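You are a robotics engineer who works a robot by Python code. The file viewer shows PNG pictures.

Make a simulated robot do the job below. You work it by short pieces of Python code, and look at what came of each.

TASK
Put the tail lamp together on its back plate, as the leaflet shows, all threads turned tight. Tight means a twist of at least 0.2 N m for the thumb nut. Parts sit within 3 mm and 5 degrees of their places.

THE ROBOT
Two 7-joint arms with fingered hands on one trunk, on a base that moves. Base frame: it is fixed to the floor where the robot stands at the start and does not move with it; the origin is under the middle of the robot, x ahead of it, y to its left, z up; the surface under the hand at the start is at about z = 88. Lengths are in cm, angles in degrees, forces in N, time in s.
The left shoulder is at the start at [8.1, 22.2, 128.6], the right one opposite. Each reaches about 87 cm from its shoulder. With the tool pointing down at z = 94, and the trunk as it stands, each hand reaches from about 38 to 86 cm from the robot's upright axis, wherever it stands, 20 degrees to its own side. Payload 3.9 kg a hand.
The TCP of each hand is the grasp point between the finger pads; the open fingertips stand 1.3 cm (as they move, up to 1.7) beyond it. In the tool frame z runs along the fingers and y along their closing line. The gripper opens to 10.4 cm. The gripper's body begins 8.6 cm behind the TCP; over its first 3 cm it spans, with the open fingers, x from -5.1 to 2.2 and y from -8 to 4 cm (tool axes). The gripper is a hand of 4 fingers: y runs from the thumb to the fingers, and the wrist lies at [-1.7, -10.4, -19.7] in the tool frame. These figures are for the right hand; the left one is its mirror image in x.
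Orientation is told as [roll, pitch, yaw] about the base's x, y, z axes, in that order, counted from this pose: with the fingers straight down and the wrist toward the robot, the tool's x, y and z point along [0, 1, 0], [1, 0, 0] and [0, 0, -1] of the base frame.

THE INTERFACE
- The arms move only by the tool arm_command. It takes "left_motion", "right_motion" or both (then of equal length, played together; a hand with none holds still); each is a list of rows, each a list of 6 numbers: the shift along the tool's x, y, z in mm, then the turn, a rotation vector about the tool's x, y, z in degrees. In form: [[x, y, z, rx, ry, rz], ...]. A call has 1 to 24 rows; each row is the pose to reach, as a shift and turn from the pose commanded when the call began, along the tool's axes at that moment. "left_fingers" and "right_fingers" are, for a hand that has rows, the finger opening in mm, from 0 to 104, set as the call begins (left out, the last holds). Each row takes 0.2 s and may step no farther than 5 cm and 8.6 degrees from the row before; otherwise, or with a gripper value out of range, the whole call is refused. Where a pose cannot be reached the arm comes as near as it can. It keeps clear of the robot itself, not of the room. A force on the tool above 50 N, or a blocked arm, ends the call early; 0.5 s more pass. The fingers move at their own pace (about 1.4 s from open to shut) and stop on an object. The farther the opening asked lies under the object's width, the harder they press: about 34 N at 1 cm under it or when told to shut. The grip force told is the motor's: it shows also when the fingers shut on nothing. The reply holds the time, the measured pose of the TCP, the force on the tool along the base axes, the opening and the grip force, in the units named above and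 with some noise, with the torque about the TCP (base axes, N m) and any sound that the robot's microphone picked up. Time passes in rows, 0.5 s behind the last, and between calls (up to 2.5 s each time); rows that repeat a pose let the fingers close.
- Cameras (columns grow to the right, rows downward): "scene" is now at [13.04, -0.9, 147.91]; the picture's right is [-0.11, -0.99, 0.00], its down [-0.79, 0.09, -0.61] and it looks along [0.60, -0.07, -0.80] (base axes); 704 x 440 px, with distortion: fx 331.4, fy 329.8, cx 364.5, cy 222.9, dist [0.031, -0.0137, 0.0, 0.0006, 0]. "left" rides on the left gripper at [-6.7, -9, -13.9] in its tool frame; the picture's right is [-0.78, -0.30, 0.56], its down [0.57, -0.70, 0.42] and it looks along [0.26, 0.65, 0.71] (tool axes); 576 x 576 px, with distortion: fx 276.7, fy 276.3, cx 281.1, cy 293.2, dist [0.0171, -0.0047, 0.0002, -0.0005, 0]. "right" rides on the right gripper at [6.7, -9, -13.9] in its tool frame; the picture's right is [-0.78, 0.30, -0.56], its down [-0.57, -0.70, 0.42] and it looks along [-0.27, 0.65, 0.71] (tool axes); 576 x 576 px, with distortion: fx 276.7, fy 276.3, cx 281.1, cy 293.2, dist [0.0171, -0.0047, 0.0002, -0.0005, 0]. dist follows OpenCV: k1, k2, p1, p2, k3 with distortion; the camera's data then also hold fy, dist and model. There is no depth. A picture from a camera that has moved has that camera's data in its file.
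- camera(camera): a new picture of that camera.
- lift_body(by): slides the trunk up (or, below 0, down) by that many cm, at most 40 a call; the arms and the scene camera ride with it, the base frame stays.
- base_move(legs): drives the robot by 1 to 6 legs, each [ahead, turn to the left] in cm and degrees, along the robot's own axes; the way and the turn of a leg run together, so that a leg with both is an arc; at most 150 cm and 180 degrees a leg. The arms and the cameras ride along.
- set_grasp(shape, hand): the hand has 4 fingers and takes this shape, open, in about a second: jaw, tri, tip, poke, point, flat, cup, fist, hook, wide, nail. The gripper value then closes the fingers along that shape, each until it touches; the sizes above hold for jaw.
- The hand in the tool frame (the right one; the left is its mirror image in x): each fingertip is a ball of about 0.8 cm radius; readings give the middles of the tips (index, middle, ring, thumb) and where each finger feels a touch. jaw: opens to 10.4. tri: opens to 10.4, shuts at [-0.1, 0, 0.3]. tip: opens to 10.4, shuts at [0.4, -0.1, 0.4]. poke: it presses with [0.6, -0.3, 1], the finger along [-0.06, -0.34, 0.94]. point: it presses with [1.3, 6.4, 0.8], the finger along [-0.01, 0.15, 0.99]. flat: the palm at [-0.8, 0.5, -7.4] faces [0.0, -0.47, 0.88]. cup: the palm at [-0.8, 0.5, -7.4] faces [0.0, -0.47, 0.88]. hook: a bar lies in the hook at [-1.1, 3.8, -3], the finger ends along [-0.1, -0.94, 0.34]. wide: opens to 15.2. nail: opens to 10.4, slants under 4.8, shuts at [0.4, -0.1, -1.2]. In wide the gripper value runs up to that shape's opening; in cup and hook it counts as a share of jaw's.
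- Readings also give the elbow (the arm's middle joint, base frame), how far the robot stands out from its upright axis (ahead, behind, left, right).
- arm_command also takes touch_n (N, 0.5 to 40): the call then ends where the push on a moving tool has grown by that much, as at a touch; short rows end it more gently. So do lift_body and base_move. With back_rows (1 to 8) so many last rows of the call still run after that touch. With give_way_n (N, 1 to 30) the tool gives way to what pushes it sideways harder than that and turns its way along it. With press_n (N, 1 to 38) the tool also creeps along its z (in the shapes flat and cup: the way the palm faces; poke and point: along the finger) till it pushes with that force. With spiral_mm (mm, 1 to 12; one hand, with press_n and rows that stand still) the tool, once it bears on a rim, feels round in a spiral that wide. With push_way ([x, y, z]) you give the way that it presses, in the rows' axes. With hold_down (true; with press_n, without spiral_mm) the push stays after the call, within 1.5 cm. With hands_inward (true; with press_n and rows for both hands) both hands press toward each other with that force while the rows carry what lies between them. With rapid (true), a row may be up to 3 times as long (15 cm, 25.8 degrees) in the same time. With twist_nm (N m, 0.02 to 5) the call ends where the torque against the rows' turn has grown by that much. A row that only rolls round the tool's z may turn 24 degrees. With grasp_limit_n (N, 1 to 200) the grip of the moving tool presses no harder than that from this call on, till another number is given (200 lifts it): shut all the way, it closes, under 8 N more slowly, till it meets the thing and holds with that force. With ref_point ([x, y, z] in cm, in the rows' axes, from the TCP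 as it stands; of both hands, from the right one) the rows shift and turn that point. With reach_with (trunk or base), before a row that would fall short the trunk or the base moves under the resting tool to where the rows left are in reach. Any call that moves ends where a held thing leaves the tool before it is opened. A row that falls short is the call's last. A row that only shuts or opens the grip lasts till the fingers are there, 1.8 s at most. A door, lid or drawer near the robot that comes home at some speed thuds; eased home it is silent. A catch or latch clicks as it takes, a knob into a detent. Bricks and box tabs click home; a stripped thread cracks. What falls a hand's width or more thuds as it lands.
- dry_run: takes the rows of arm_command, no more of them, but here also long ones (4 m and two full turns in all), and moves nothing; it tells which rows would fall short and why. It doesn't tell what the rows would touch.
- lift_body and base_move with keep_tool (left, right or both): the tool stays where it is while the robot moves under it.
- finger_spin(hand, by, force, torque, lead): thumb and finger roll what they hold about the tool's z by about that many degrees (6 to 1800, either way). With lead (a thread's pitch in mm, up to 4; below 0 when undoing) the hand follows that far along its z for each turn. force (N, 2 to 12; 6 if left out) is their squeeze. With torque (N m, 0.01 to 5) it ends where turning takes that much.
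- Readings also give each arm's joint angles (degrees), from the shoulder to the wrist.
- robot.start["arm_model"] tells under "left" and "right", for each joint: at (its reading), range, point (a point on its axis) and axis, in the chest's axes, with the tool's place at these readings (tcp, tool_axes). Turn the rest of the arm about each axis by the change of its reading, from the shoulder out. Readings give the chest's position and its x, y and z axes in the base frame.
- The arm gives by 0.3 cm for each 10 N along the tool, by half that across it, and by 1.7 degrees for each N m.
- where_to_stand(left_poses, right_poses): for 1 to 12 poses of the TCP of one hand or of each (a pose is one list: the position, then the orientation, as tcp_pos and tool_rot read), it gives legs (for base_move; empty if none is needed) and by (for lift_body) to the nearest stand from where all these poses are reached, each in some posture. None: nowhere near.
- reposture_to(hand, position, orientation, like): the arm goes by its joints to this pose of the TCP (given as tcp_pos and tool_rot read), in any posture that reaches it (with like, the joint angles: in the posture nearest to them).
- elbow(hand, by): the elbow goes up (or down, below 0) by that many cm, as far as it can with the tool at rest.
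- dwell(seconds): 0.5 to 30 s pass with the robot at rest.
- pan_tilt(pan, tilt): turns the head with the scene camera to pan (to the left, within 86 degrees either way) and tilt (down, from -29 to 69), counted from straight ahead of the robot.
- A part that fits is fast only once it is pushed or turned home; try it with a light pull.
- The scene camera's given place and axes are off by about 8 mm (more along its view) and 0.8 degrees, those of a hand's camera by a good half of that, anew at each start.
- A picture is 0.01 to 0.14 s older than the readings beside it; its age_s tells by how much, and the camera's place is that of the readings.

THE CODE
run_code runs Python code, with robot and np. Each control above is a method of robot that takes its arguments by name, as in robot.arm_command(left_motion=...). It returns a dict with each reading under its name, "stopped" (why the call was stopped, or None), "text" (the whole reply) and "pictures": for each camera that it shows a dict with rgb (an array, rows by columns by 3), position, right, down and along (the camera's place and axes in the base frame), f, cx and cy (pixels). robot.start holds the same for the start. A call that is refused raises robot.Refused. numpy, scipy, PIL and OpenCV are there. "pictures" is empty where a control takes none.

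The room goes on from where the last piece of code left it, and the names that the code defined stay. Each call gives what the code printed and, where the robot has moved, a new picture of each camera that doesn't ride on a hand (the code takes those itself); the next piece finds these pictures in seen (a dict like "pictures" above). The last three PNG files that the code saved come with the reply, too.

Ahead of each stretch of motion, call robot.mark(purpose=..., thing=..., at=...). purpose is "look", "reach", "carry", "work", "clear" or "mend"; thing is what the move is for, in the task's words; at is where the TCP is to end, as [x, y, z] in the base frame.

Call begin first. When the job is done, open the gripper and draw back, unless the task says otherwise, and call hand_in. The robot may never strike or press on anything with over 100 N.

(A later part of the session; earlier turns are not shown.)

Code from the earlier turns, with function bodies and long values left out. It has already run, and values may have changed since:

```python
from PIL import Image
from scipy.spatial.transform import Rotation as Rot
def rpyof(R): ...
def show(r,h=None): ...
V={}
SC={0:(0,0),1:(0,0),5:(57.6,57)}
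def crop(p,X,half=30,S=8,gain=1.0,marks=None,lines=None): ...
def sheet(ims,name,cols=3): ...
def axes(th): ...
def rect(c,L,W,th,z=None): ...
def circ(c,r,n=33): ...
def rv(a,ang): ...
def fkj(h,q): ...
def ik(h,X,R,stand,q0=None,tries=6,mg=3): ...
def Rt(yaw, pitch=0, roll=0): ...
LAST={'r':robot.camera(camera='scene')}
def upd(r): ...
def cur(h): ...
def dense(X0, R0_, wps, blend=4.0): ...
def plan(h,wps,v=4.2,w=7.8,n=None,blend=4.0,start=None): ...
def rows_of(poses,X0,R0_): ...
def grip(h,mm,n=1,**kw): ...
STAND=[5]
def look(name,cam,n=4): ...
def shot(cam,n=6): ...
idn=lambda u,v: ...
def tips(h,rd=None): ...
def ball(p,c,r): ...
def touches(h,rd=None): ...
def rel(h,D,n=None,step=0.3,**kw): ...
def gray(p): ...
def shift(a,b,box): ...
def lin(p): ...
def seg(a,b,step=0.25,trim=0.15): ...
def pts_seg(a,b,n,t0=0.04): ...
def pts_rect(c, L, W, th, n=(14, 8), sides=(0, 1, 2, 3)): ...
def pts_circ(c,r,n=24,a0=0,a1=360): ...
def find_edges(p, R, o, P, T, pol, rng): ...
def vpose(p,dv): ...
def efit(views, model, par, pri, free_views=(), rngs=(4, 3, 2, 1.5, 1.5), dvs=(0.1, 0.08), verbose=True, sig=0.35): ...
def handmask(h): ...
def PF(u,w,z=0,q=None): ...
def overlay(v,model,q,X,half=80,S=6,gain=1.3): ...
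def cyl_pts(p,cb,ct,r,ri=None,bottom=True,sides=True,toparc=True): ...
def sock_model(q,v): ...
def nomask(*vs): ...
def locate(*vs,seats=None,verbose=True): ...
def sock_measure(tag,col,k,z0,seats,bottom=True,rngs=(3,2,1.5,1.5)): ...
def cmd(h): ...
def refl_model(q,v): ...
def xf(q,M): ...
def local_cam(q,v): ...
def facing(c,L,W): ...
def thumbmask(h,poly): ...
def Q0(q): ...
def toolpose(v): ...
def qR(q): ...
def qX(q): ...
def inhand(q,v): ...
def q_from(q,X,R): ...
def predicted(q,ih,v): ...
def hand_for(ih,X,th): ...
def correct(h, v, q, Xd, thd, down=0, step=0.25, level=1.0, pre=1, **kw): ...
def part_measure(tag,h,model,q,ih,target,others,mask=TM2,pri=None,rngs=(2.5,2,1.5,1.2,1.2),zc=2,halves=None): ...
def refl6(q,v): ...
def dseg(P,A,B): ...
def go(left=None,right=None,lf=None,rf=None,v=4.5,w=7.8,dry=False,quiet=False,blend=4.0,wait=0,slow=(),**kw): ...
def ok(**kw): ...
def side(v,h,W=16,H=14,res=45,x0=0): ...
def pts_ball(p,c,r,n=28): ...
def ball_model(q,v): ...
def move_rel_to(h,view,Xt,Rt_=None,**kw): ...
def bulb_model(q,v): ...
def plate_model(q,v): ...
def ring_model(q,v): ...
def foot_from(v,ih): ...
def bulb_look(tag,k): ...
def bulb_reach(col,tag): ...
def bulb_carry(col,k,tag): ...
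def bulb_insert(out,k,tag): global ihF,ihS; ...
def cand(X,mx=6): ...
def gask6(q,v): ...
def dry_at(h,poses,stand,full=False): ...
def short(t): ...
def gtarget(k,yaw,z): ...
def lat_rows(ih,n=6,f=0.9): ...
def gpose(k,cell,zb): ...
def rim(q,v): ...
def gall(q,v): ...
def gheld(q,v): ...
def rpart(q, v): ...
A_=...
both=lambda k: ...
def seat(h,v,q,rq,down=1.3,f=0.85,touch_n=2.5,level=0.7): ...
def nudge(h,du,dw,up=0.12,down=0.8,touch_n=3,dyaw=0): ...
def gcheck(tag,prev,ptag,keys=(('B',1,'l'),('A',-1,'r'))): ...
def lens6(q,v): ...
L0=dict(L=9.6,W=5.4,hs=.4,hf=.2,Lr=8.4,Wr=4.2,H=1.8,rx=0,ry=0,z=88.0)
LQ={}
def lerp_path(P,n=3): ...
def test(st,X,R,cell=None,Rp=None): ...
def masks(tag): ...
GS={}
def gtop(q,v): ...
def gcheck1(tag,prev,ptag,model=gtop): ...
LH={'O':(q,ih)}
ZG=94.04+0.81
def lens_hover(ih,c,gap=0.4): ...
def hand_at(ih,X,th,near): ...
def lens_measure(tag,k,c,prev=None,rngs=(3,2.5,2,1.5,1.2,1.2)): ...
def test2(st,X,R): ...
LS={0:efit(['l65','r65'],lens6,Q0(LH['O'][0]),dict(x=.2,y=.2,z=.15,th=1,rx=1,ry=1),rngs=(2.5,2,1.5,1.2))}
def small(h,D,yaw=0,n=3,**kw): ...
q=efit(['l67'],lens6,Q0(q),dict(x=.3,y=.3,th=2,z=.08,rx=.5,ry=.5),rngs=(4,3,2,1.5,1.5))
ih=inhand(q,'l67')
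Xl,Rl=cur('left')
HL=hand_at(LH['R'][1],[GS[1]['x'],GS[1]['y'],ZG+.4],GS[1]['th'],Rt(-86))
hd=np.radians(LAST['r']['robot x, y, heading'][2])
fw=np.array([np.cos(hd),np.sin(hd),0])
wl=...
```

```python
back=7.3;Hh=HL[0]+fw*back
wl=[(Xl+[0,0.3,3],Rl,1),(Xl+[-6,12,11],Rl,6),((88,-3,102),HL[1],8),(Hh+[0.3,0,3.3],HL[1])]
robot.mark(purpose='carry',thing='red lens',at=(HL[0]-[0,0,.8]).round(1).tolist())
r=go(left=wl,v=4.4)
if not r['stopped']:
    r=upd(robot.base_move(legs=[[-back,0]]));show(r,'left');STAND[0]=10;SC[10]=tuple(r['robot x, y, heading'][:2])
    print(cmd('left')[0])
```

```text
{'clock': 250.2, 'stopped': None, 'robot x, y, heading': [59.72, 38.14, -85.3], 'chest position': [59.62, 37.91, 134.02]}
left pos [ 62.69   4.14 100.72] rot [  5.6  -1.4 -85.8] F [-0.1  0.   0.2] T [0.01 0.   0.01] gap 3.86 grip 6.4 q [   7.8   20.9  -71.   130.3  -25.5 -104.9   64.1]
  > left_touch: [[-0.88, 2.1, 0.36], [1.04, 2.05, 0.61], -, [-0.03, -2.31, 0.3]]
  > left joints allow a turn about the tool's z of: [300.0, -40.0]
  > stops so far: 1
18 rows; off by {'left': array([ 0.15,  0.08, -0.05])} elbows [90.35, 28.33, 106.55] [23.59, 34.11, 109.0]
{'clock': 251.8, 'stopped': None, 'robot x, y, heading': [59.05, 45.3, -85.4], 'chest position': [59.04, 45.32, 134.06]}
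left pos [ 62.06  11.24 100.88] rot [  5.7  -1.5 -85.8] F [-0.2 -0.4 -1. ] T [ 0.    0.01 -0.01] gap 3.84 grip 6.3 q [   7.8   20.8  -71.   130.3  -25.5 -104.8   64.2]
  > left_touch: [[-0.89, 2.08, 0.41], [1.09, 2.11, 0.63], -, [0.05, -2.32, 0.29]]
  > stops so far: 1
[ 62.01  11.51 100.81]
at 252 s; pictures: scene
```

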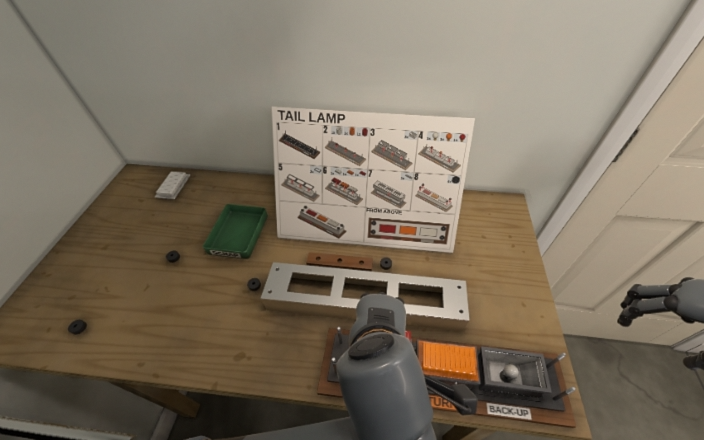

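```python
r=go(left=[(HL[0]+[0,0,0.05],HL[1])],v=2.5,slow=['left'])
q=lens_measure('68','R',1)
```

```text
{'clock': 253.1, 'stopped': None, 'robot x, y, heading': [59.05, 45.29, -85.4], 'chest position': [59.1, 45.4, 134.22]}
left pos [61.58 11.27 97.48] rot [  5.7  -1.5 -85.8] F [ 0.4 -0.4 -0.2] T [-0.01  0.01  0.01] gap 3.84 grip 5.8 q [  6.4  21.9 -71.9 125.8 -26.3 -99.7  67. ]
  > left_touch: [[-0.9, 2.13, 0.43], [1.11, 2.08, 0.66], -, [-0.01, -2.26, 0.32]]
  > left joints allow a turn about the tool's z of: [300.0, -40.0]
  > stops so far: 1
6 rows; off by {'left': array([-0.06, -0.07, -0.04])} elbows [90.41, 36.51, 106.73] [23.15, 41.62, 109.04]
{'x': '61.732+-0.017', 'y': '11.402+-0.021', 'z': '95.245+-0.019', 'th': '4.014+-0.290', 'rx': '0.029+-0.547', 'ry': '-0.035+-0.228'}
   l68 n 35 in 29 med 0.25 dv [-0.07  0.03 -0.02 -0.01 -0.01 -0.01]
   r68 n 33 in 23 med 0.31 dv [-0.02 -0.05 -0.05  0.03 -0.03 -0.03]
pred-fit [-0.05  0.01  0.1 ] lens vs gasket [-0.01 -0.01] yaw 0.31979117492419107 gap 0.39516830984698004
at 253 s; pictures: scene, a.png
```

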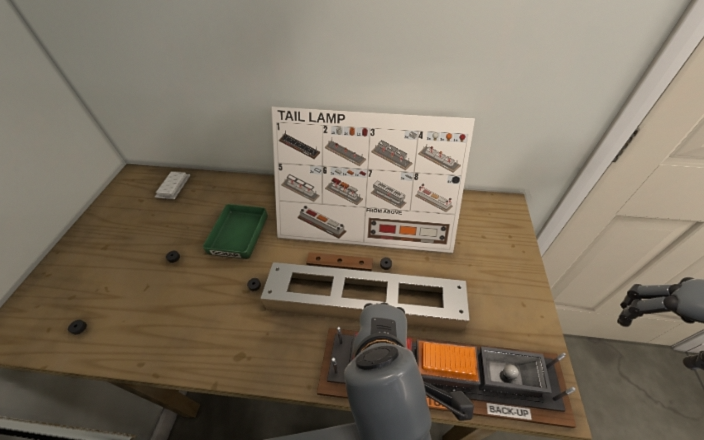

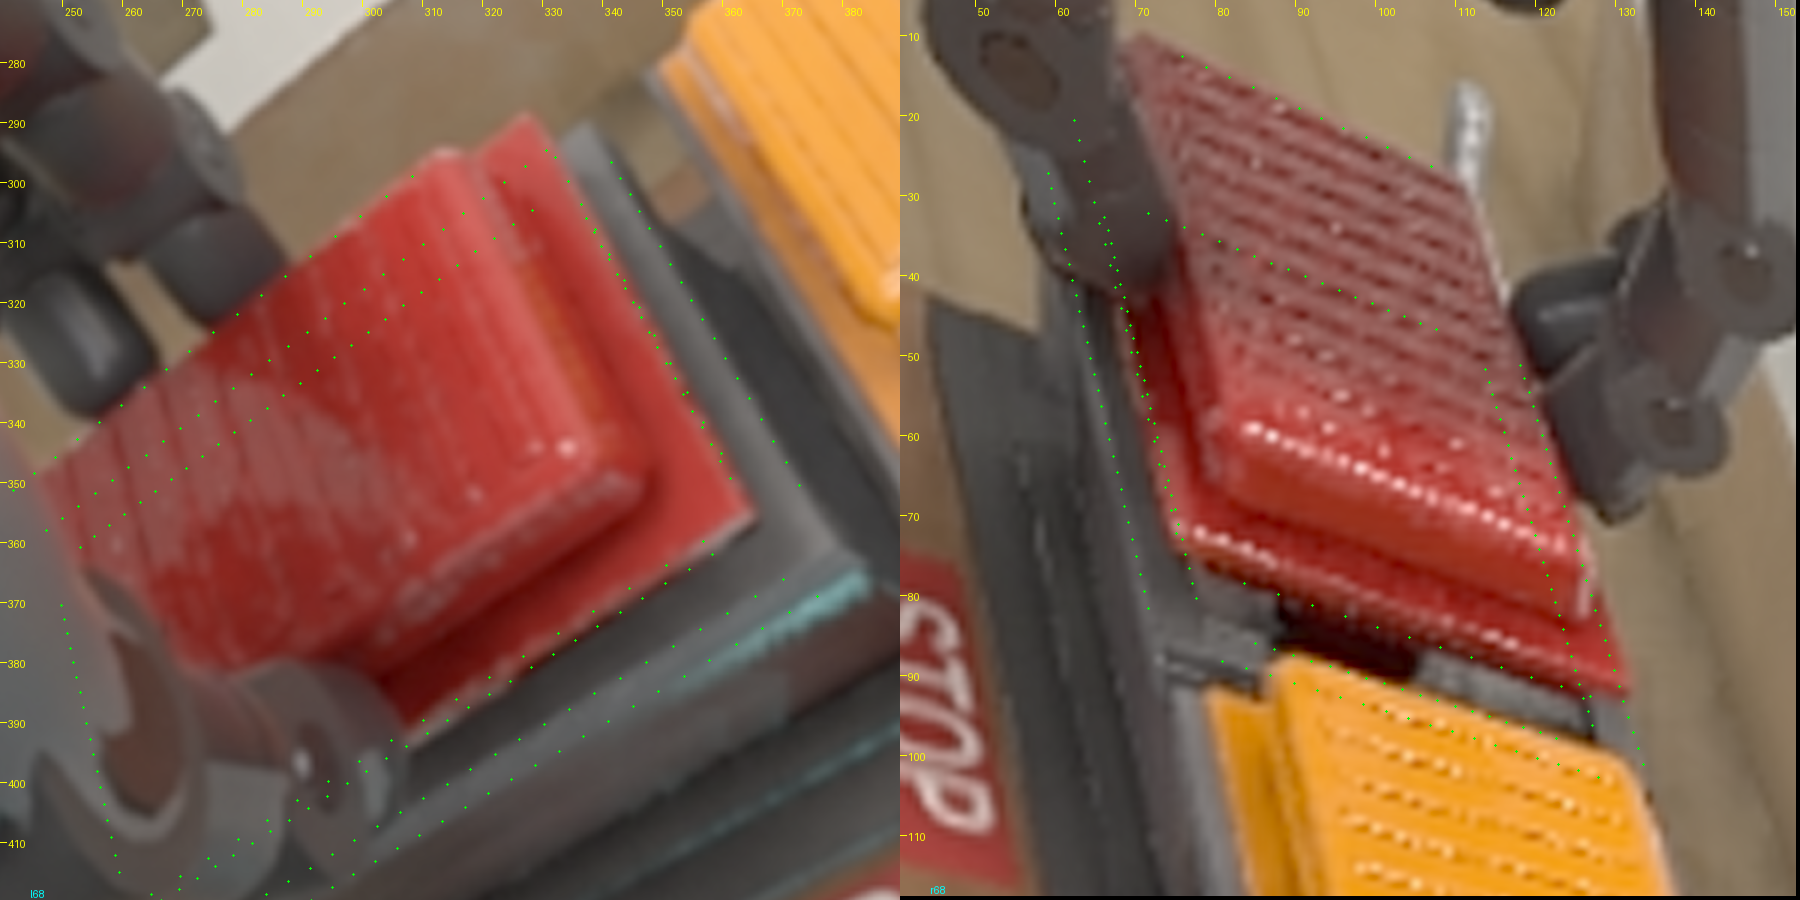

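```python
r=seat('left','l68',q,GS[1],down=1.2,f=0.7,level=0.3,touch_n=3)
q=lens_measure('69','R',1)
```

```text
{'clock': 255.6, 'stopped': "stopped in row 8 (left hand): the force on the tool changed by as much as was asked; the commanded pose now lies on the row's line, as far along as the tool got", 'robot x, y, heading': [59.05, 45.29, -85.4], 'chest position': [59.11, 45.42, 134.22]}
left pos [61.64 11.28 96.49] rot [  5.7  -1.6 -85.9] F [-0.3  0.2  2. ] T [-0.05 -0.01 -0.01] gap 3.86 grip 6.3 q [  5.9  22.5 -72.  124.7 -26.6 -97.8  67.8]
  > left_touch: [[-0.96, 2.18, 0.35], [1.07, 2.05, 0.48], -, [-0.04, -2.32, 0.32]]
  > left joints allow a turn about the tool's z of: [300.0, -50.0]
  > stops so far: 1
  > stopped in row 8 (left hand): the force on the tool changed by as much as was asked; the commanded pose now lies on the row's line, as far along as the tool got
{'x': '61.801+-0.015', 'y': '11.424+-0.023', 'z': '94.355+-0.019', 'th': '3.734+-0.276', 'rx': '-0.173+-0.526', 'ry': '0.437+-0.221'}
   l69 n 35 in 29 med 0.13 dv [-0.08 -0.03  0.03 -0.03 -0.03 -0.07]
   r69 n 34 in 33 med 0.27 dv [-0.01 -0.05 -0.05  0.04 -0.03 -0.03]
pred-fit [ 0.05 -0.09 -0.14] lens vs gasket [0.06 0.01] yaw 0.039681252681063484 gap -0.4946396318983517
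at 256 s; pictures: scene, a.png
```

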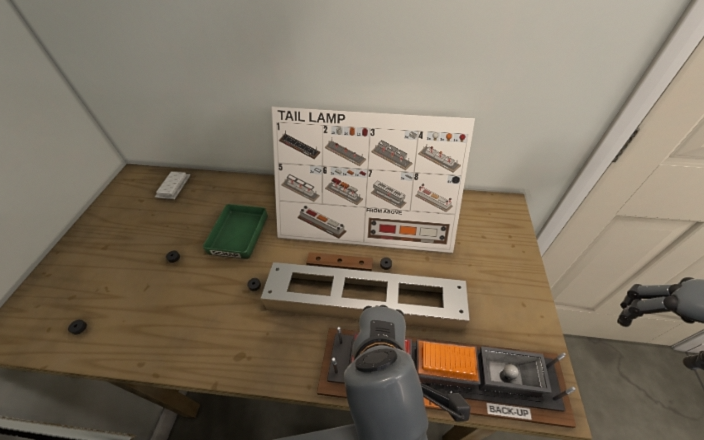

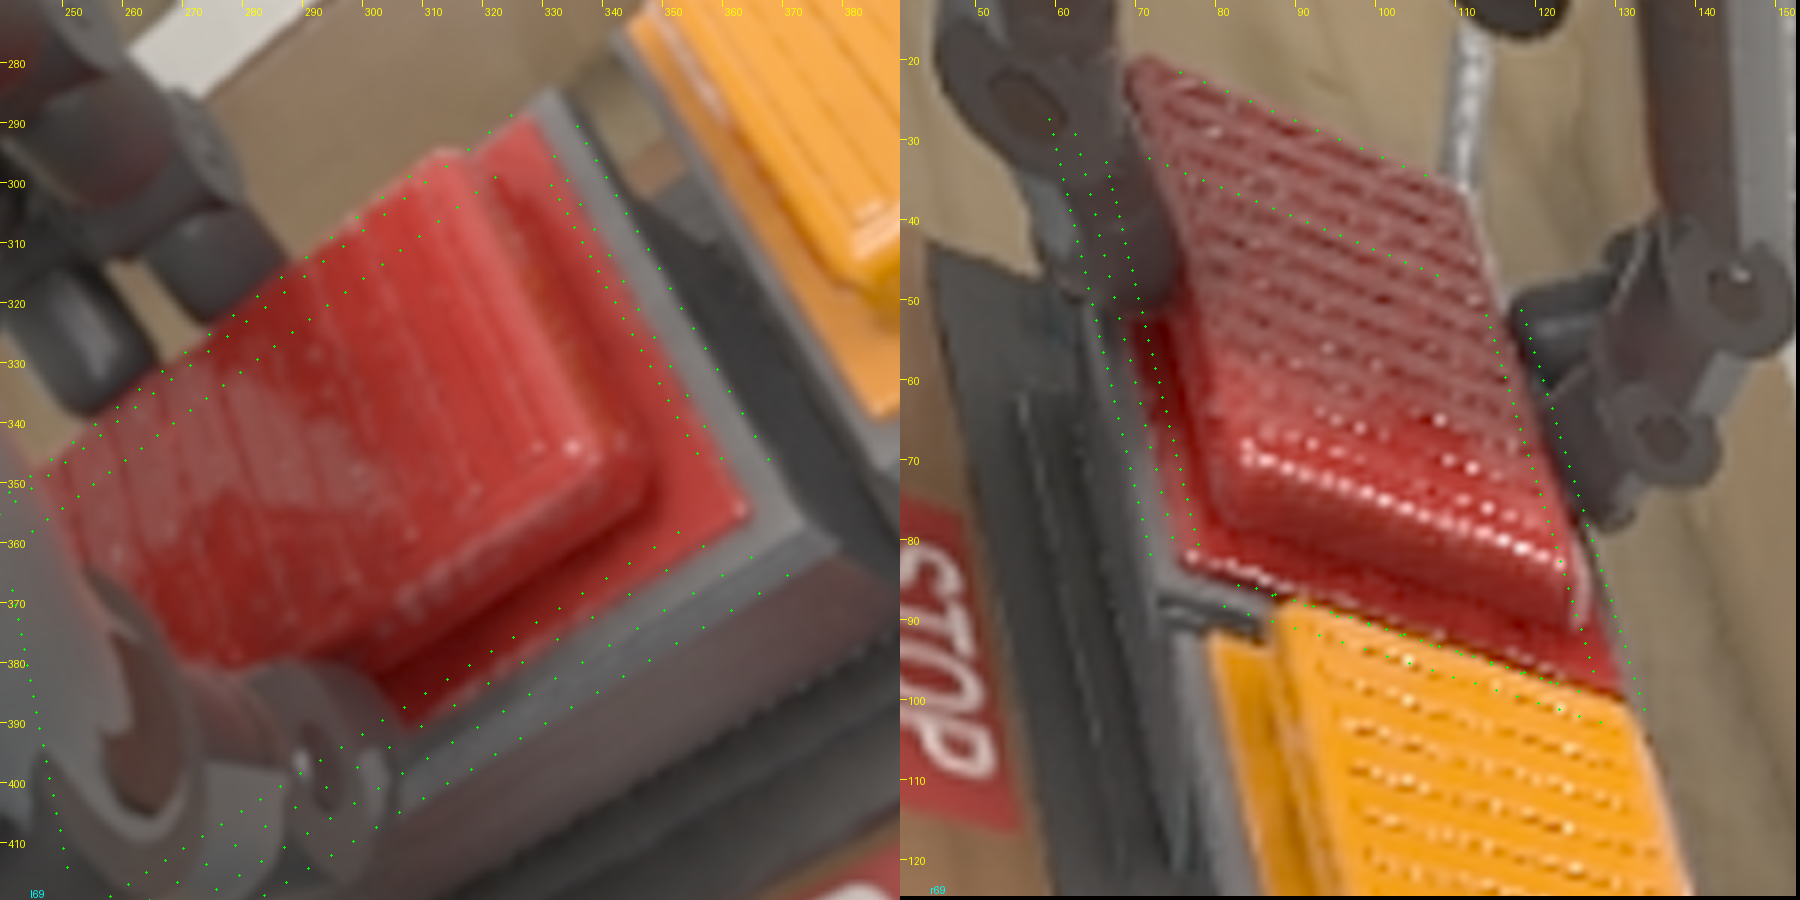

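```python
Xl,Rl=cmd('left')
robot.mark(purpose='clear',thing='red lens',at=(Xl+[0,-1,4.5]).round(1).tolist())
r=go(left=[(Xl+[0,0,2.5],Rl,1),(Xl+[0,-1,4.5],Rl)],lf=53,wait=2,v=3.2)
look('l70','left',8);look('r70','right',8);look('s70','scene',6);masks('70');locate('l70','r70','s70',seats=[],verbose=False)
for c,k in ((0,'O'),(1,'R')):
    LS[c]=efit(['l70','r70']+(['l69','l68','s70'] if c==0 else []),lens6,Q0({**LH[k][0],'rx':0,'ry':0}),dict(x=.2,y=.2,z=.15,th=1,rx=1,ry=1),rngs=(2.5,2,1.5,1.2))
    print('lens vs cell',A_@(qX(LS[c])-PF(11*c,0,0)),LS[c]['z']-ZG)
sheet([crop(V['l70'],PF(5.5,0,5.5),64,7,1.6),crop(V['r70'],PF(4,0,5.5),64,7,1.6)],'a.png',2)
```

```text
{'clock': 258.0, 'stopped': None, 'robot x, y, heading': [59.05, 45.29, -85.4], 'chest position': [59.1, 45.42, 134.22]}
left pos [ 61.61  10.48 100.86] rot [  5.8  -1.6 -85.9] F [-0.4 -0.1 -0.3] T [-0.02  0.    0.02] gap 5.29 grip 0.0 q [   8.1   19.1  -69.3  128.7  -25.  -104.3   62.7]
  > left joints allow a turn about the tool's z of: [290.0, -40.0]
  > stops so far: 1
6 rows; off by {'left': array([-0.05,  0.15, -0.08])} elbows [88.89, 35.28, 105.96] [23.15, 41.62, 109.04]
{'x': '50.740+-0.007', 'y': '10.653+-0.013', 'z': '94.481+-0.014', 'th': '2.973+-0.115', 'rx': '-0.660+-0.354', 'ry': '0.539+-0.186'}
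   l70 n 51 in 45 med 0.20 dv [-0.09  0.06 -0.03 -0.05 -0.03 -0.04]
   r70 n 44 in 42 med 0.16 dv [-0.01 -0.05 -0.04  0.04 -0.03 -0.04]
   l69 n 52 in 49 med 0.14 dv [-0.08 -0.03  0.03 -0.03 -0.03 -0.07]
   l68 n 52 in 51 med 0.16 dv [-0.07  0.03 -0.02 -0.01 -0.01 -0.01]
   s70 n 16 in 14 med 0.19 dv [-0.07  0.03  0.04 -0.01 -0.05  0.03]
lens vs cell [-0.05  0.02] -0.3694550342433729
{'x': '61.742+-0.016', 'y': '11.472+-0.016', 'z': '94.398+-0.017', 'th': '3.808+-0.191', 'rx': '0.026+-0.559', 'ry': '0.539+-0.211'}
   l70 n 47 in 40 med 0.16 dv [-0.09  0.06 -0.03 -0.05 -0.03 -0.04]
   r70 n 44 in 41 med 0.21 dv [-0.01 -0.05 -0.04  0.04 -0.03 -0.04]
lens vs cell [-0.02  0.12] -0.4515298523109834
at 258 s; pictures: scene, a.png
```

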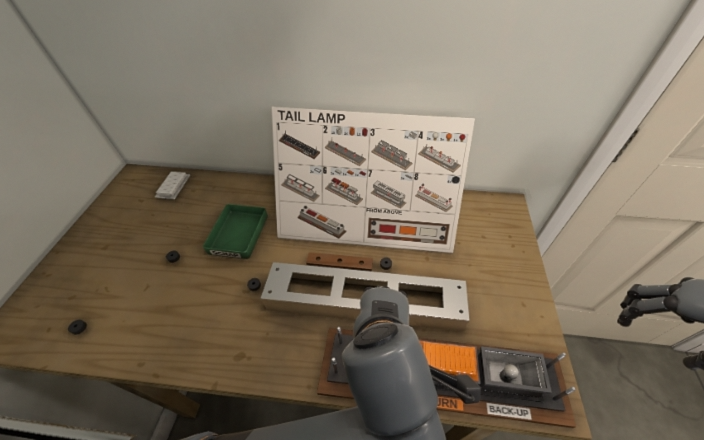

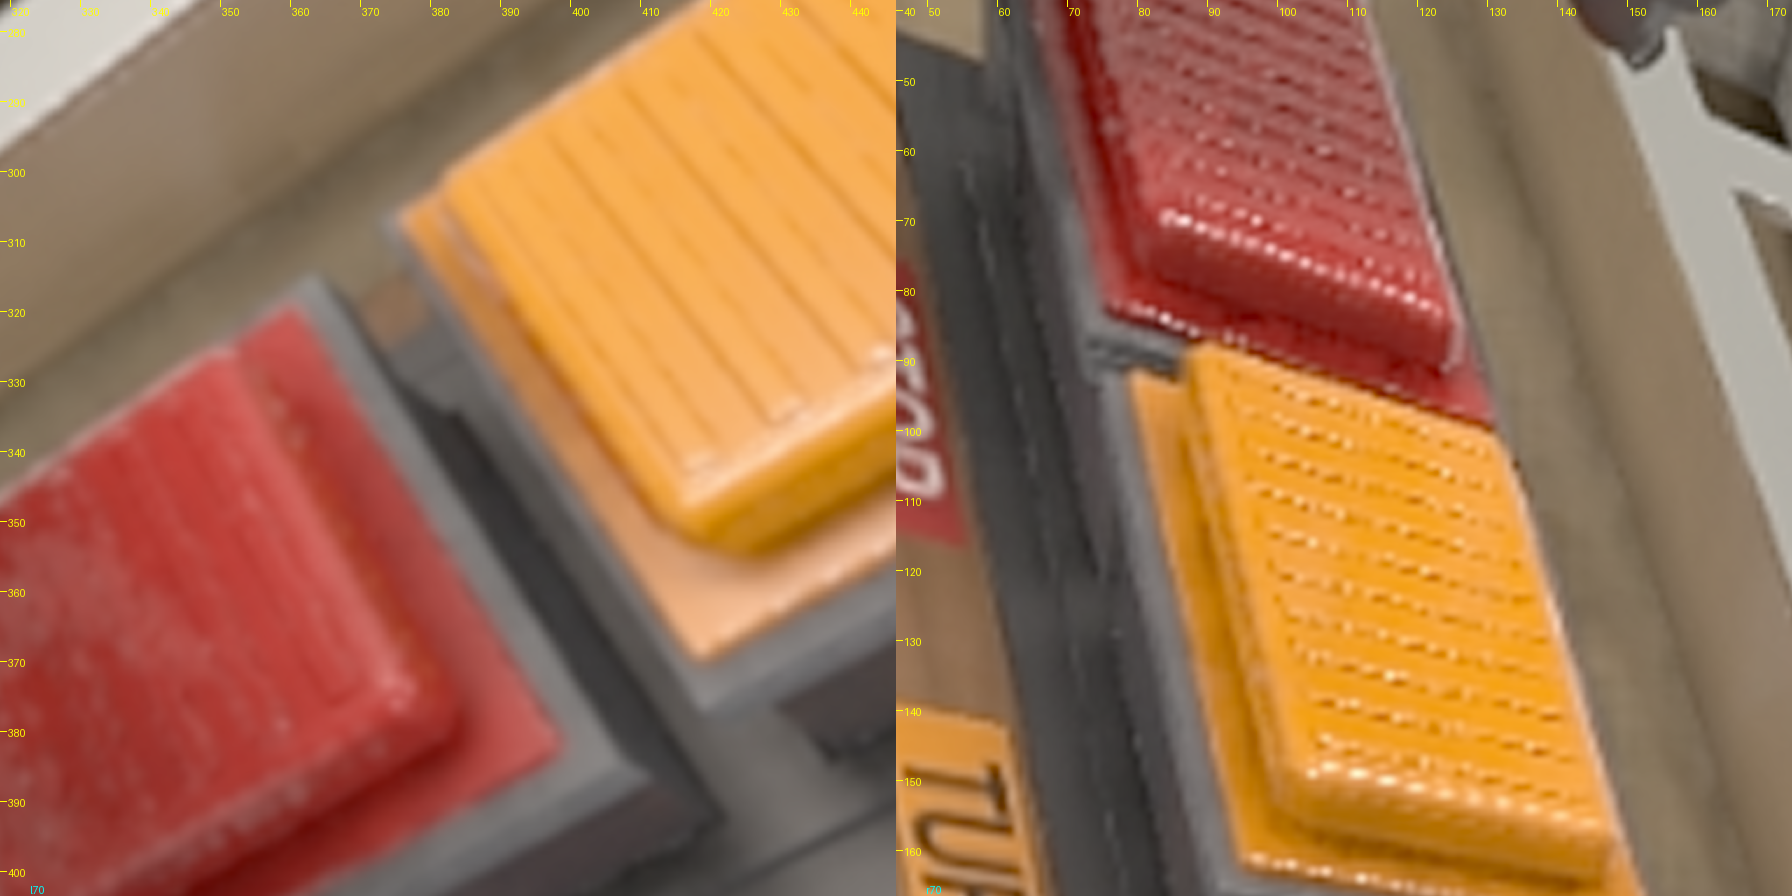

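```python
LQ['W']={**LQ['W'],**{k:L0[k] for k in 'L W hs hf Lr Wr H'.split()},'z':87.95}
LQ['W']=efit(['l57','l58','l66','l67'],lens6,Q0(LQ['W']),dict(x=.5,y=.5,th=2,z=.1),free_views=['l57','l58'],rngs=(5,4,3,2,1.5,1.5))
XW=np.array([LQ['W']['x'],LQ['W']['y'],90.1]);tW=LQ['W']['th']
for z in (127,125,123):
    st=(59.7,38.1,-85.4,z)
    print(z,[test2(st,XW+[-.08*o+.2,o-.3,0],Rt(tW-90,p,r_)) for p,r_,o in ((1.5,6,0),(1.5,6,1),(1.5,6,1.5),(2,7,1.5))])
```

```text
{'x': '124.594+-0.031', 'y': '-25.658+-0.010', 'th': '93.841+-0.139', 'z': '88.082+-0.024'}
   l57 n 52 in 47 med 0.21 dv [-0.16 -0.01  0.29 -0.05 -0.04 -0.  ]
   l58 n 63 in 43 med 0.14 dv [-0.2  -0.04  0.07 -0.01 -0.05 -0.02]
   l66 n 48 in 28 med 0.46 dv None
   l67 n 49 in 29 med 0.23 dv None
127 ['arm is stretched 2.0 cm and 0.0 degrees', 'arm is stretched 0.9 cm and 0.0 degrees', 'arm is stretched 0.7 cm and 0.0 degrees', 'arm is stretched 0.4 cm and 0.0 degrees']
125 ["arm would meet the robot's 0.4 cm and 0.0 degrees", "arm would meet the robot's 0.4 cm and 0.0 degrees", "arm would meet the robot's 0.4 cm and 0.0 degrees", "arm would meet the robot's 0.4 cm and 0.0 degrees"]
123 ["arm would meet the robot's 3.0 cm and 1.0 degrees", "arm would meet the robot's 3.0 cm and 1.0 degrees", "arm would meet the robot's 3.0 cm and 1.0 degrees", "arm would meet the robot's 3.0 cm and 1.0 degrees"]
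at 258 s; pictures: scene
```

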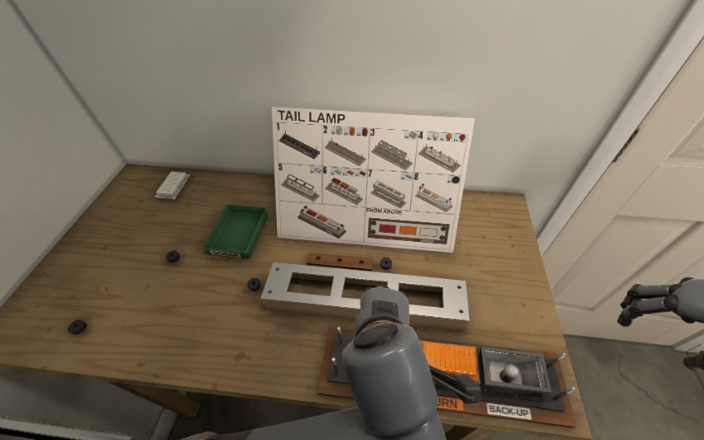

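```python
Xl,Rl=cur('left');stepv=fw*7.3
for dz in (9,11,13):
  for p,r_,o in ((1.5,6,0),(1.5,6,1)):
    R=Rt(tW-90,p,r_);T_=XW+[-.08*o,o,0]-stepv+[0,0,dz]
    wl=[(np.array([85,3,103.]),Rt(-55),10),(T_+[-6,10,3],Rt(-5,p,r_),6),(T_+[0,0,1.8],R,0.5),(T_+[.2,-.3,-.1],R,.2),(T_+[0,1,6],R,3)]
    out_=[]
    import io,contextlib
    with contextlib.redirect_stdout(io.StringIO()):
        out_.append(short(go(left=wl,dry=True)['text']))
        for back in (10,13,16):
            Hh=PF(-11,0,7.5)-stepv+fw*back+[0,0,dz];Rp=Rt(-86.8,p,r_)
            out_.append(short(go(left=wl+[(np.array([88,0,104.+dz]),Rt(-50,p,r_),8),(Hh+[0,0,3.5],Rp,.5),(Hh-[0,0,1.2],Rp)],dry=True)['text']))
    print(dz,o,out_)
```

```text
9 0 ['OK', 'OK', 'OK', 'OK']
9 1 ['OK', 'OK', 'OK', 'OK']
11 0 ['OK', "arm would meet the robot's 8.8 cm and 6.0 degrees", 'OK', 'OK']
11 1 ['OK', "arm would meet the robot's 8.9 cm and 6.0 degrees", 'OK', 'OK']
13 0 ['OK', "arm would meet the robot's 2.9 cm and 2.0 degrees", "arm would meet the robot's 1.3 cm and 1.0 degrees", 'OK']
13 1 ['OK', "arm would meet the robot's 3.1 cm and 2.0 degrees", "arm would meet the robot's 1.6 cm and 1.0 degrees", 'OK']
at 258 s; pictures: scene
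```

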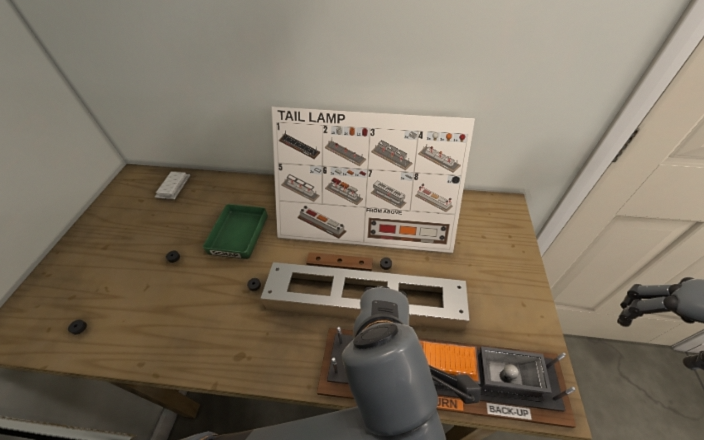

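```python
RW=Rt(tW-90,1.5,6);TW=XW+[-.08,1,0]
robot.mark(purpose='reach',thing='white lens',at=TW.round(1).tolist())
r=upd(robot.base_move(legs=[[7.3,0]]));show(r,'left');STAND[0]=11;SC[11]=tuple(r['robot x, y, heading'][:2])
T_=TW+[0,0,10]
wl=[(np.array([88,-1,103.]),Rt(-55),10),(T_+[-8,10,2.5],Rt(-8,1.5,6),6),(T_+[0,0,1.9],RW)]
print(ok(left=wl),ok(left=wl+[(T_+[.2,-.3,-.1],RW)]))
```

```text
{'clock': 259.7, 'stopped': None, 'robot x, y, heading': [59.64, 38.22, -85.6], 'chest position': [59.48, 38.2, 134.03]}
left pos [ 62.25   3.22 100.91] rot [  5.8  -1.6 -85.9] F [1.  0.3 0.3] T [-0.01  0.03  0.  ] gap 5.29 grip 0.0 q [   8.1   19.1  -69.3  128.6  -25.  -104.3   62.7]
  > stops so far: 1
18 rows: every row is in reach
left fingertips at the last pose, as now bent (base frame): [[128.1, -25.5, 101.8], [127.8, -23.4, 101.6], [123.4, -21.2, 107.0], [121.0, -24.9, 101.6]]
18 rows: every row is in reach
left fingertips at the last pose, as now bent (base frame): [[128.3, -25.8, 99.8], [128.0, -23.7, 99.6], [123.6, -21.5, 105.0], [121.2, -25.2, 99.6]]
True True
at 260 s; pictures: scene
```

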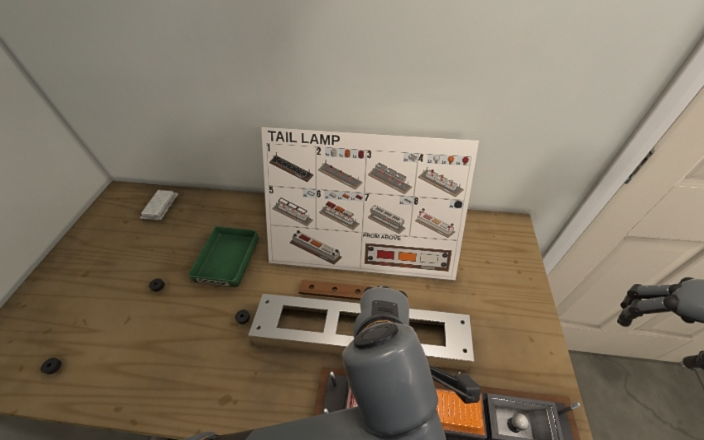

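```python
r=go(left=wl)
if not r['stopped']:
    r=upd(robot.lift_body(by=-10));show(r)
    look('l71','left',8);look('s71','scene',6);masks('71')
    q=efit(['l71'],lens6,Q0(LQ['W']),dict(x=.5,y=.5,th=2,z=.12),rngs=(7,5,3,2,1.5,1.5))
    ih=inhand(q,'l71');print('in tool',ih[0],Rot.from_matrix(ih[1]).as_euler('zyx',degrees=True),'tcp(view)',toolpose('l71')[0],'base offset',qX(q)-toolpose('l71')[0],rpyof(toolpose('l71')[1]))
    sheet([overlay('l71',lens6,q,qX(q),75,6,1.3),Image.fromarray(np.asarray(V['l71']['rgb']).astype(np.uint8)).resize((900,900),Image.BICUBIC)],'a.png',2)
```

```text
{'clock': 263.7, 'stopped': None, 'robot x, y, heading': [59.64, 38.24, -85.6], 'chest position': [59.6, 38.11, 134.15]}
left pos [124.68 -24.45 102.11] rot [-5.6 -1.1  3.7] F [ 0.   0.8 -0.9] T [ 0.   -0.02  0.03] gap 5.29 grip 0.0 q [ 52.4  35.9 -12.5  27.8   1.  -71.8  85.9]
  > left joints allow a turn about the tool's z of: [100.0, 0.0]
  > stops so far: 1
18 rows; off by {'left': array([0.17, 0.21, 0.11])} elbows [96.76, 8.55, 123.66] [23.67, 34.42, 109.21]
{'clock': 265.4, 'stopped': None, 'robot x, y, heading': [59.64, 38.24, -85.6], 'chest position': [59.56, 38.12, 124.05]}
left pos [124.63 -24.39  92.16] rot [-5.8 -1.4  3.6] F [0.2 0.2 0.2] T [-0.02  0.01  0.  ] gap 5.29 grip 0.2 q [ 51.9  36.5 -14.3  28.9   2.6 -72.1  86.5]
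right pos [23.47 -1.74 95.12] rot [ -0.1   0.  -42.2] F [ 0.1 -0.2 -0.6] T [-0.01  0.01  0.  ] gap 6.57 grip 0.0 q [-16.2  25.6  31.4 132.8  66.5 -99.1 -39.8]
  > stops so far: 1
{'x': '124.425+-0.026', 'y': '-25.858+-0.010', 'th': '93.604+-0.194', 'z': '88.257+-0.046'}
   l71 n 44 in 44 med 0.08 dv None
in tool [-0.86 -0.25  3.92] [   0.08   -5.79 -178.6 ] tcp(view) [124.5  -24.6   92.08] base offset [-0.08 -1.26 -3.82] [-5.79 -1.39  3.66]
at 265 s; pictures: scene, a.png
```

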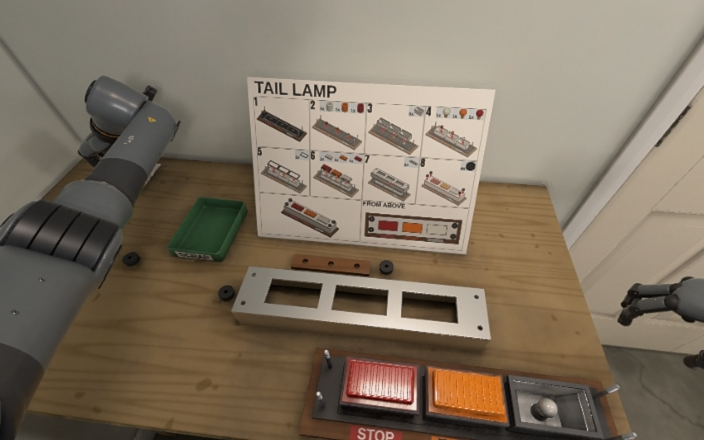

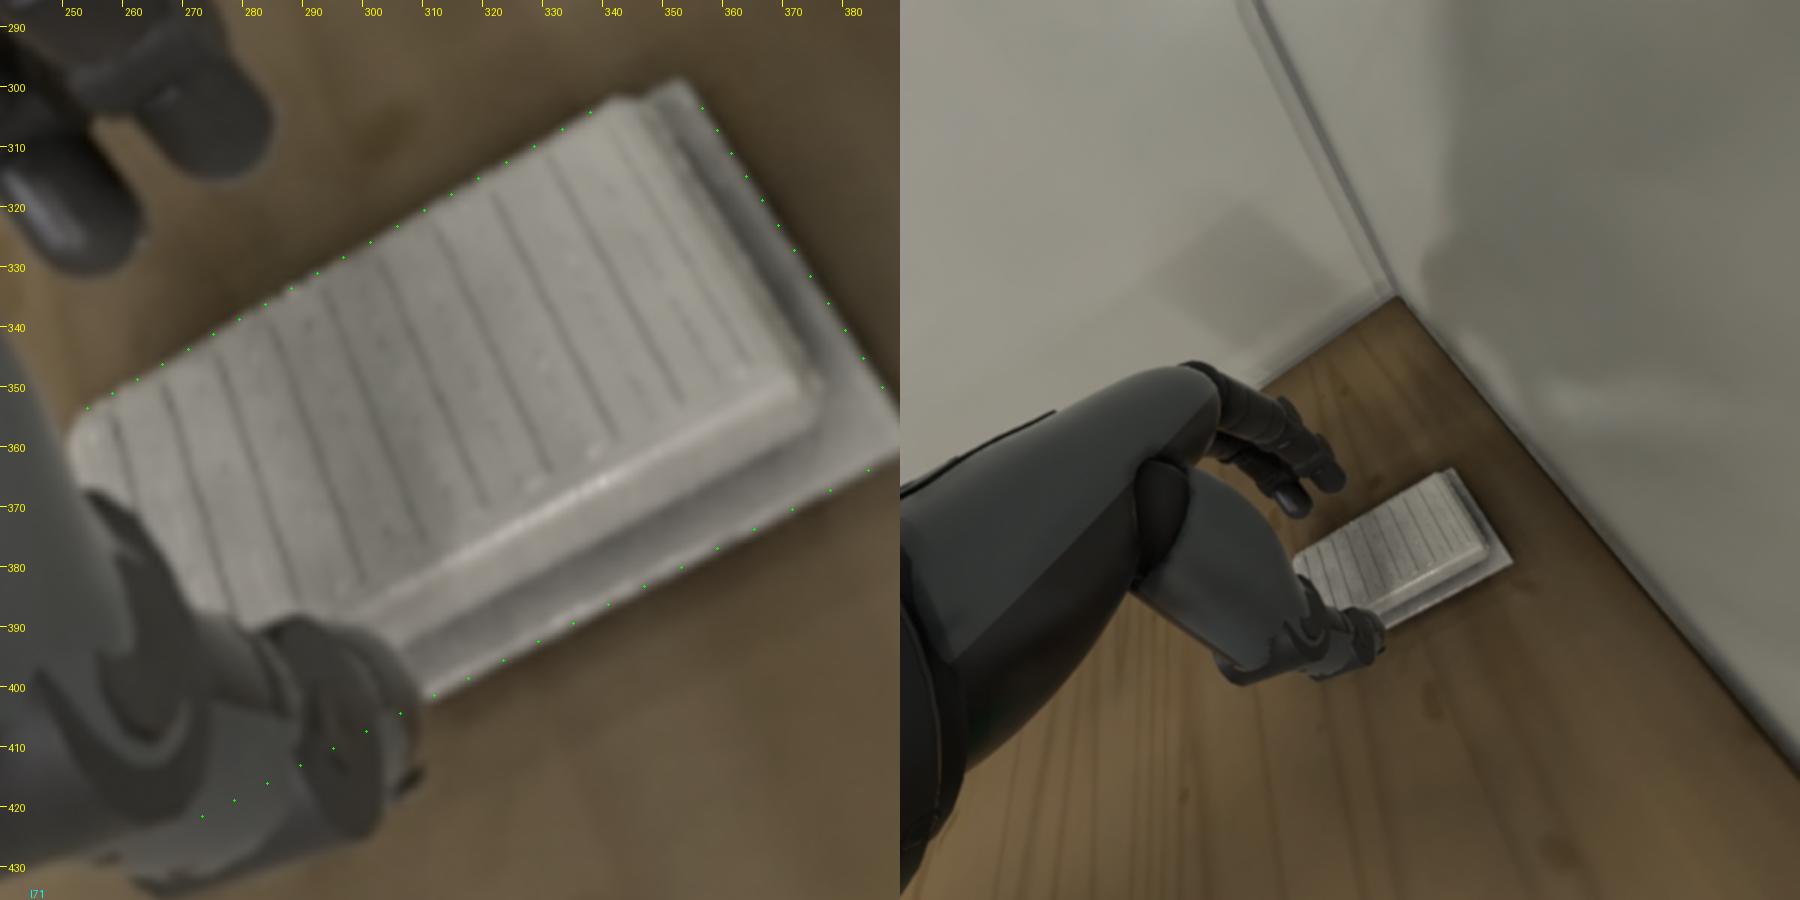

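```python
q=efit(['l71'],lens6,Q0({**q,'hs':.42,'hf':.3,'z':88.05}),dict(x=.5,y=.5,th=2,z=.05),rngs=(3,2,1.5,1.5))
D=qX(q)-toolpose('l71')[0];print(D)
r=small('left',[D[0]*0.8,-0.4,-1.93],0,n=4,touch_n=4)
r=grip('left',0,n=2,grasp_limit_n=6)
look('l72','left',8);masks('72')
q=efit(['l72'],lens6,Q0(q),dict(x=.3,y=.3,th=2,z=.08,rx=.5,ry=.5),rngs=(4,3,2,1.5,1.5))
ih=inhand(q,'l72');LH['W']=(q,ih);print('in tool',ih[0],Rot.from_matrix(ih[1]).as_euler('zyx',degrees=True),'tcp(view)',toolpose('l72')[0])
sheet([overlay('l72',lens6,q,qX(q),75,6,1.3)],'a.png',1)
```

```text
{'x': '124.539+-0.020', 'y': '-25.851+-0.010', 'th': '93.623+-0.190', 'z': '88.090+-0.035'}
   l71 n 45 in 45 med 0.09 dv None
[ 0.04 -1.25 -3.99]
{'clock': 266.8, 'stopped': None, 'robot x, y, heading': [59.64, 38.24, -85.6], 'chest position': [59.56, 38.08, 124.05]}
left pos [124.54 -25.05  90.06] rot [-5.9 -1.4  3.6] F [-0.8  0.5  0.2] T [-0.01 -0.03 -0.02] gap 5.29 grip 0.0 q [ 59.   33.8 -21.1  12.9   6.1 -63.2  88. ]
  > left joints allow a turn about the tool's z of: [0.0, 0.0]
  > stops so far: 1
{'clock': 268.1, 'stopped': None, 'robot x, y, heading': [59.64, 38.24, -85.6], 'chest position': [59.55, 38.09, 124.05]}
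left pos [124.56 -25.05  90.09] rot [-5.9 -1.4  3.6] F [-0.3 -0.1  0.2] T [ 0.05 -0.01  0.02] gap 4.0 grip 5.8 q [ 59.   33.8 -21.1  13.    6.  -63.3  88. ]
  > left_mean force: [-0.02, -0.23, 0.2]
  > left_touch: [[-0.86, 2.21, 0.49], [1.24, 2.37, 0.91], -, [0.02, -2.33, 0.29]]
  > right_mean force: [-0.13, -0.19, 0.28]
  > left joints allow a turn about the tool's z of: [0.0, 0.0]
  > stops so far: 1
tips [[-0.95, 2.84, 0.45], [1.17, 2.87, 0.41], [3.06, -0.69, -5.79], [-0.01, -2.93, 0.29]]
{'x': '124.588+-0.032', 'y': '-25.840+-0.011', 'th': '94.858+-0.282', 'z': '88.017+-0.044', 'rx': '-0.121+-0.405', 'ry': '0.155+-0.477'}
   l72 n 40 in 40 med 0.08 dv None
in tool [-0.6  -0.15  2.09] [   1.41   -5.76 -178.38] tcp(view) [124.64 -25.03  90.04]
at 268 s; pictures: scene, a.png
```

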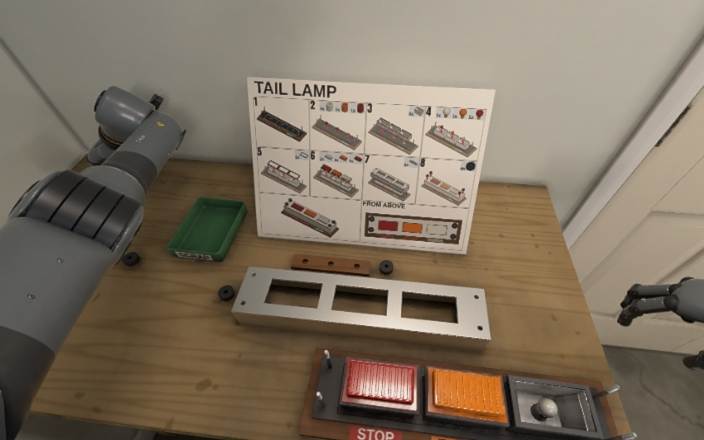

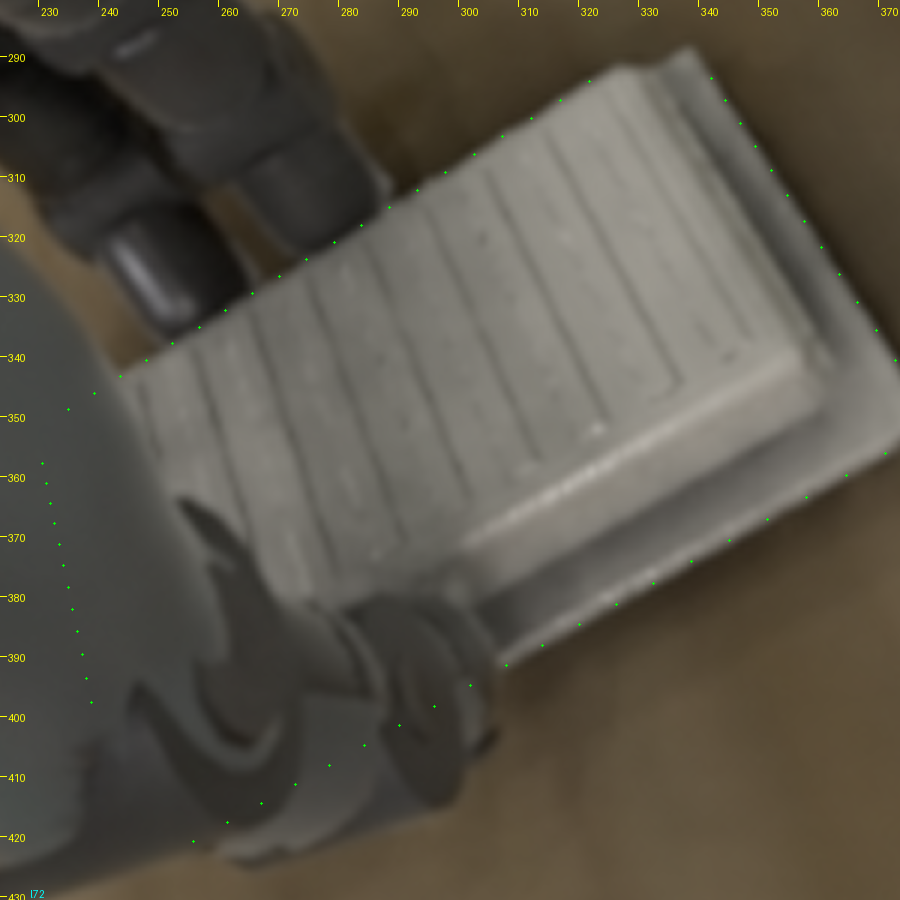

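```python
HL=hand_at(LH['W'][1],[GS[-1]['x'],GS[-1]['y'],ZG+.4],GS[-1]['th'],Rt(-86));print(HL[0],rpyof(HL[1]))
robot.mark(purpose='carry',thing='white lens',at=(HL[0]-[0,0,.8]).round(1).tolist())
r=upd(robot.lift_body(by=10));show(r,'left')
look('l73','left',6);masks('73')
q=efit(['l73'],lens6,predicted(*LH['W'],'l73'),dict(x=.2,y=.2,th=2,z=.08,rx=1.5,ry=1.5),rngs=(4,3,2,1.5,1.5))
ih=inhand(q,'l73');LH['W']=(q,ih);print('in tool',ih[0],Rot.from_matrix(ih[1]).as_euler('zyx',degrees=True))
HL=hand_at(LH['W'][1],[GS[-1]['x'],GS[-1]['y'],ZG+.4],GS[-1]['th'],Rt(-86));print(HL[0],rpyof(HL[1]))
hd=np.radians(LAST['r']['robot x, y, heading'][2]);fw=np.array([np.cos(hd),np.sin(hd),0])
Xl,Rl=cur('left')
for back in (7.3,9,11):
    Hh=HL[0]+fw*back
    wl=[(Xl+[-12,15,2.5],Rt(-12,1.5,6),8),((85,-1,102.5),Rt(-55,1.5,6),10),((58,0,102),HL[1],6),(Hh+[0.3,0,3.3],HL[1])]
    good=ok(left=wl+[(Hh+[0,0,1.5],HL[1],1),(Hh-[0,0,1.2],HL[1])])
    if good: break
print(back,good)
```

```text
[40.59  9.85 97.27] [ -5.77  -1.61 -88.08]
{'clock': 269.8, 'stopped': None, 'robot x, y, heading': [59.64, 38.24, -85.6], 'chest position': [59.63, 38.01, 134.13]}
left pos [124.51 -25.08  99.94] rot [-5.7 -1.4  3.8] F [ 0.6 -0.6  0.1] T [ 0.   -0.03 -0.05] gap 3.94 grip 5.7 q [ 59.8  34.2 -27.2  11.8  11.7 -62.7  88.6]
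  > left_touch: [[-0.89, 2.08, 0.53], [1.14, 2.3, 0.64], -, [-0.02, -2.28, 0.34]]
  > stops so far: 1
{'x': '124.521+-0.051', 'y': '-25.837+-0.014', 'th': '93.894+-0.352', 'z': '97.848+-0.061', 'rx': '0.237+-0.654', 'ry': '1.255+-1.062'}
   l73 n 39 in 36 med 0.13 dv None
in tool [-0.56 -0.21  2.14] [   0.51   -6.17 -177.4 ]
[40.58  9.84 97.33] [ -6.17  -2.58 -87.06]
24 rows: every row is in reach
left fingertips at the last pose, as now bent (base frame): [[40.3, -0.2, 95.9], [42.3, -0.1, 95.7], [44.7, 3.5, 102.0], [41.0, 5.4, 95.7]]
7.3 True
at 270 s; pictures: scene
```

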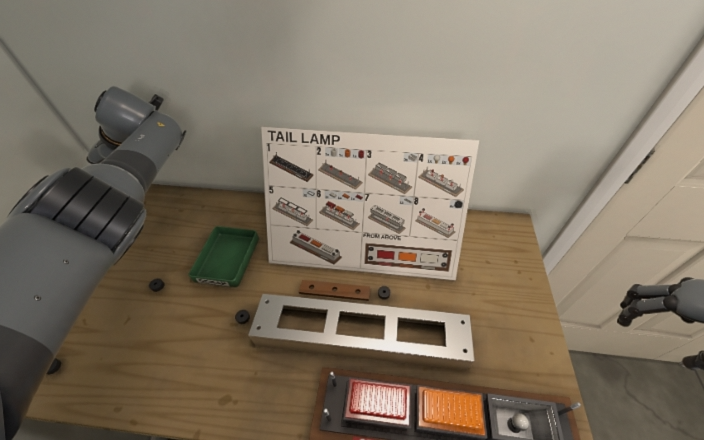

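```python
r=upd(robot.base_move(legs=[[-14.5,0]]));show(r);STAND[0]=12;SC[12]=tuple(r['robot x, y, heading'][:2])
Xl,Rl=cmd('left')
wl=[((100,-2,102.5),Rt(-25,1.5,6),10),((68,4,102.5),Rt(-75,2,6),10),(HL[0]+[6,-2,3.8],HL[1],4),(HL[0]+[0,0,1.8],HL[1],1.2),HL]
if ok(left=wl+[(HL[0]-[0,0,1.2],HL[1])]):
    r=go(left=wl,v=4.4,slow=['left'])
    q=lens_measure('74','W',-1)
```

```text
{'clock': 272.2, 'stopped': 'stopped in leg 1: the held thing left the tool; the commanded pose is now the measured one', 'robot x, y, heading': [58.72, 47.95, -85.5], 'chest position': [59.0, 47.14, 134.22]}
left pos [124.11 -15.15  99.98] rot [-4.7 -1.1  4.7] F [-0.3 -1.  -0.1] T [0.1  0.04 0.03] gap 0.01 grip 0.1 q [ 63.9  32.7 -29.7   4.5  13.9 -60.9  87.7]
right pos [ 22.96   7.83 104.87] rot [  0.5   0.5 -42. ] F [ 0.5 -0.8 -0.4] T [0.11 0.06 0.04] gap 6.57 grip 0.1 q [-16.7  25.2  31.6 133.1  66.6 -99.2 -40.1]
  > stops so far: 1
  > stopped in leg 1: the held thing left the tool; the commanded pose is now the measured one
22 rows: every row is in reach
left fingertips at the last pose, as now bent (base frame): [[39.9, 9.3, 95.8], [41.7, 9.5, 95.6], [44.1, 11.0, 101.1], [40.5, 10.8, 95.8]]
{'clock': 278.9, 'stopped': None, 'robot x, y, heading': [58.47, 48.36, -85.4], 'chest position': [58.75, 48.38, 134.31]}
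left pos [40.59  9.95 97.23] rot [ -6.3  -2.9 -87. ] F [ 1.1 -0.4  0.4] T [0.   0.01 0.01] gap 0.01 grip 5.7 q [ 34.8  -1.3 -82.6  95.6  -7.  -94.   93.8]
  > left joints allow a turn about the tool's z of: [100.0, -10.0]
  > stops so far: 1
25 rows; off by {'left': array([ 0.01,  0.11, -0.1 ])} elbows [77.72, 26.22, 110.63] [22.96, 45.03, 109.44]
{'x': '39.509+-0.017', 'y': '9.901+-0.030', 'z': '95.286+-0.049', 'th': '3.514+-0.481', 'rx': '-0.170+-0.914', 'ry': '0.313+-0.690'}
   l74 n 10 in 9 med 0.05 dv [-0.07 -0.06  0.03 -0.04 -0.08 -0.1 ]
   r74 n 21 in 14 med 0.20 dv [-0.04 -0.04 -0.01  0.02 -0.03 -0.05]
pred-fit [ 0.26  0.03 -0.05] lens vs gasket [-0.28  0.  ] yaw 0.34634714095813024 gap 0.4358125896096965
at 279 s; pictures: scene, a.png
```

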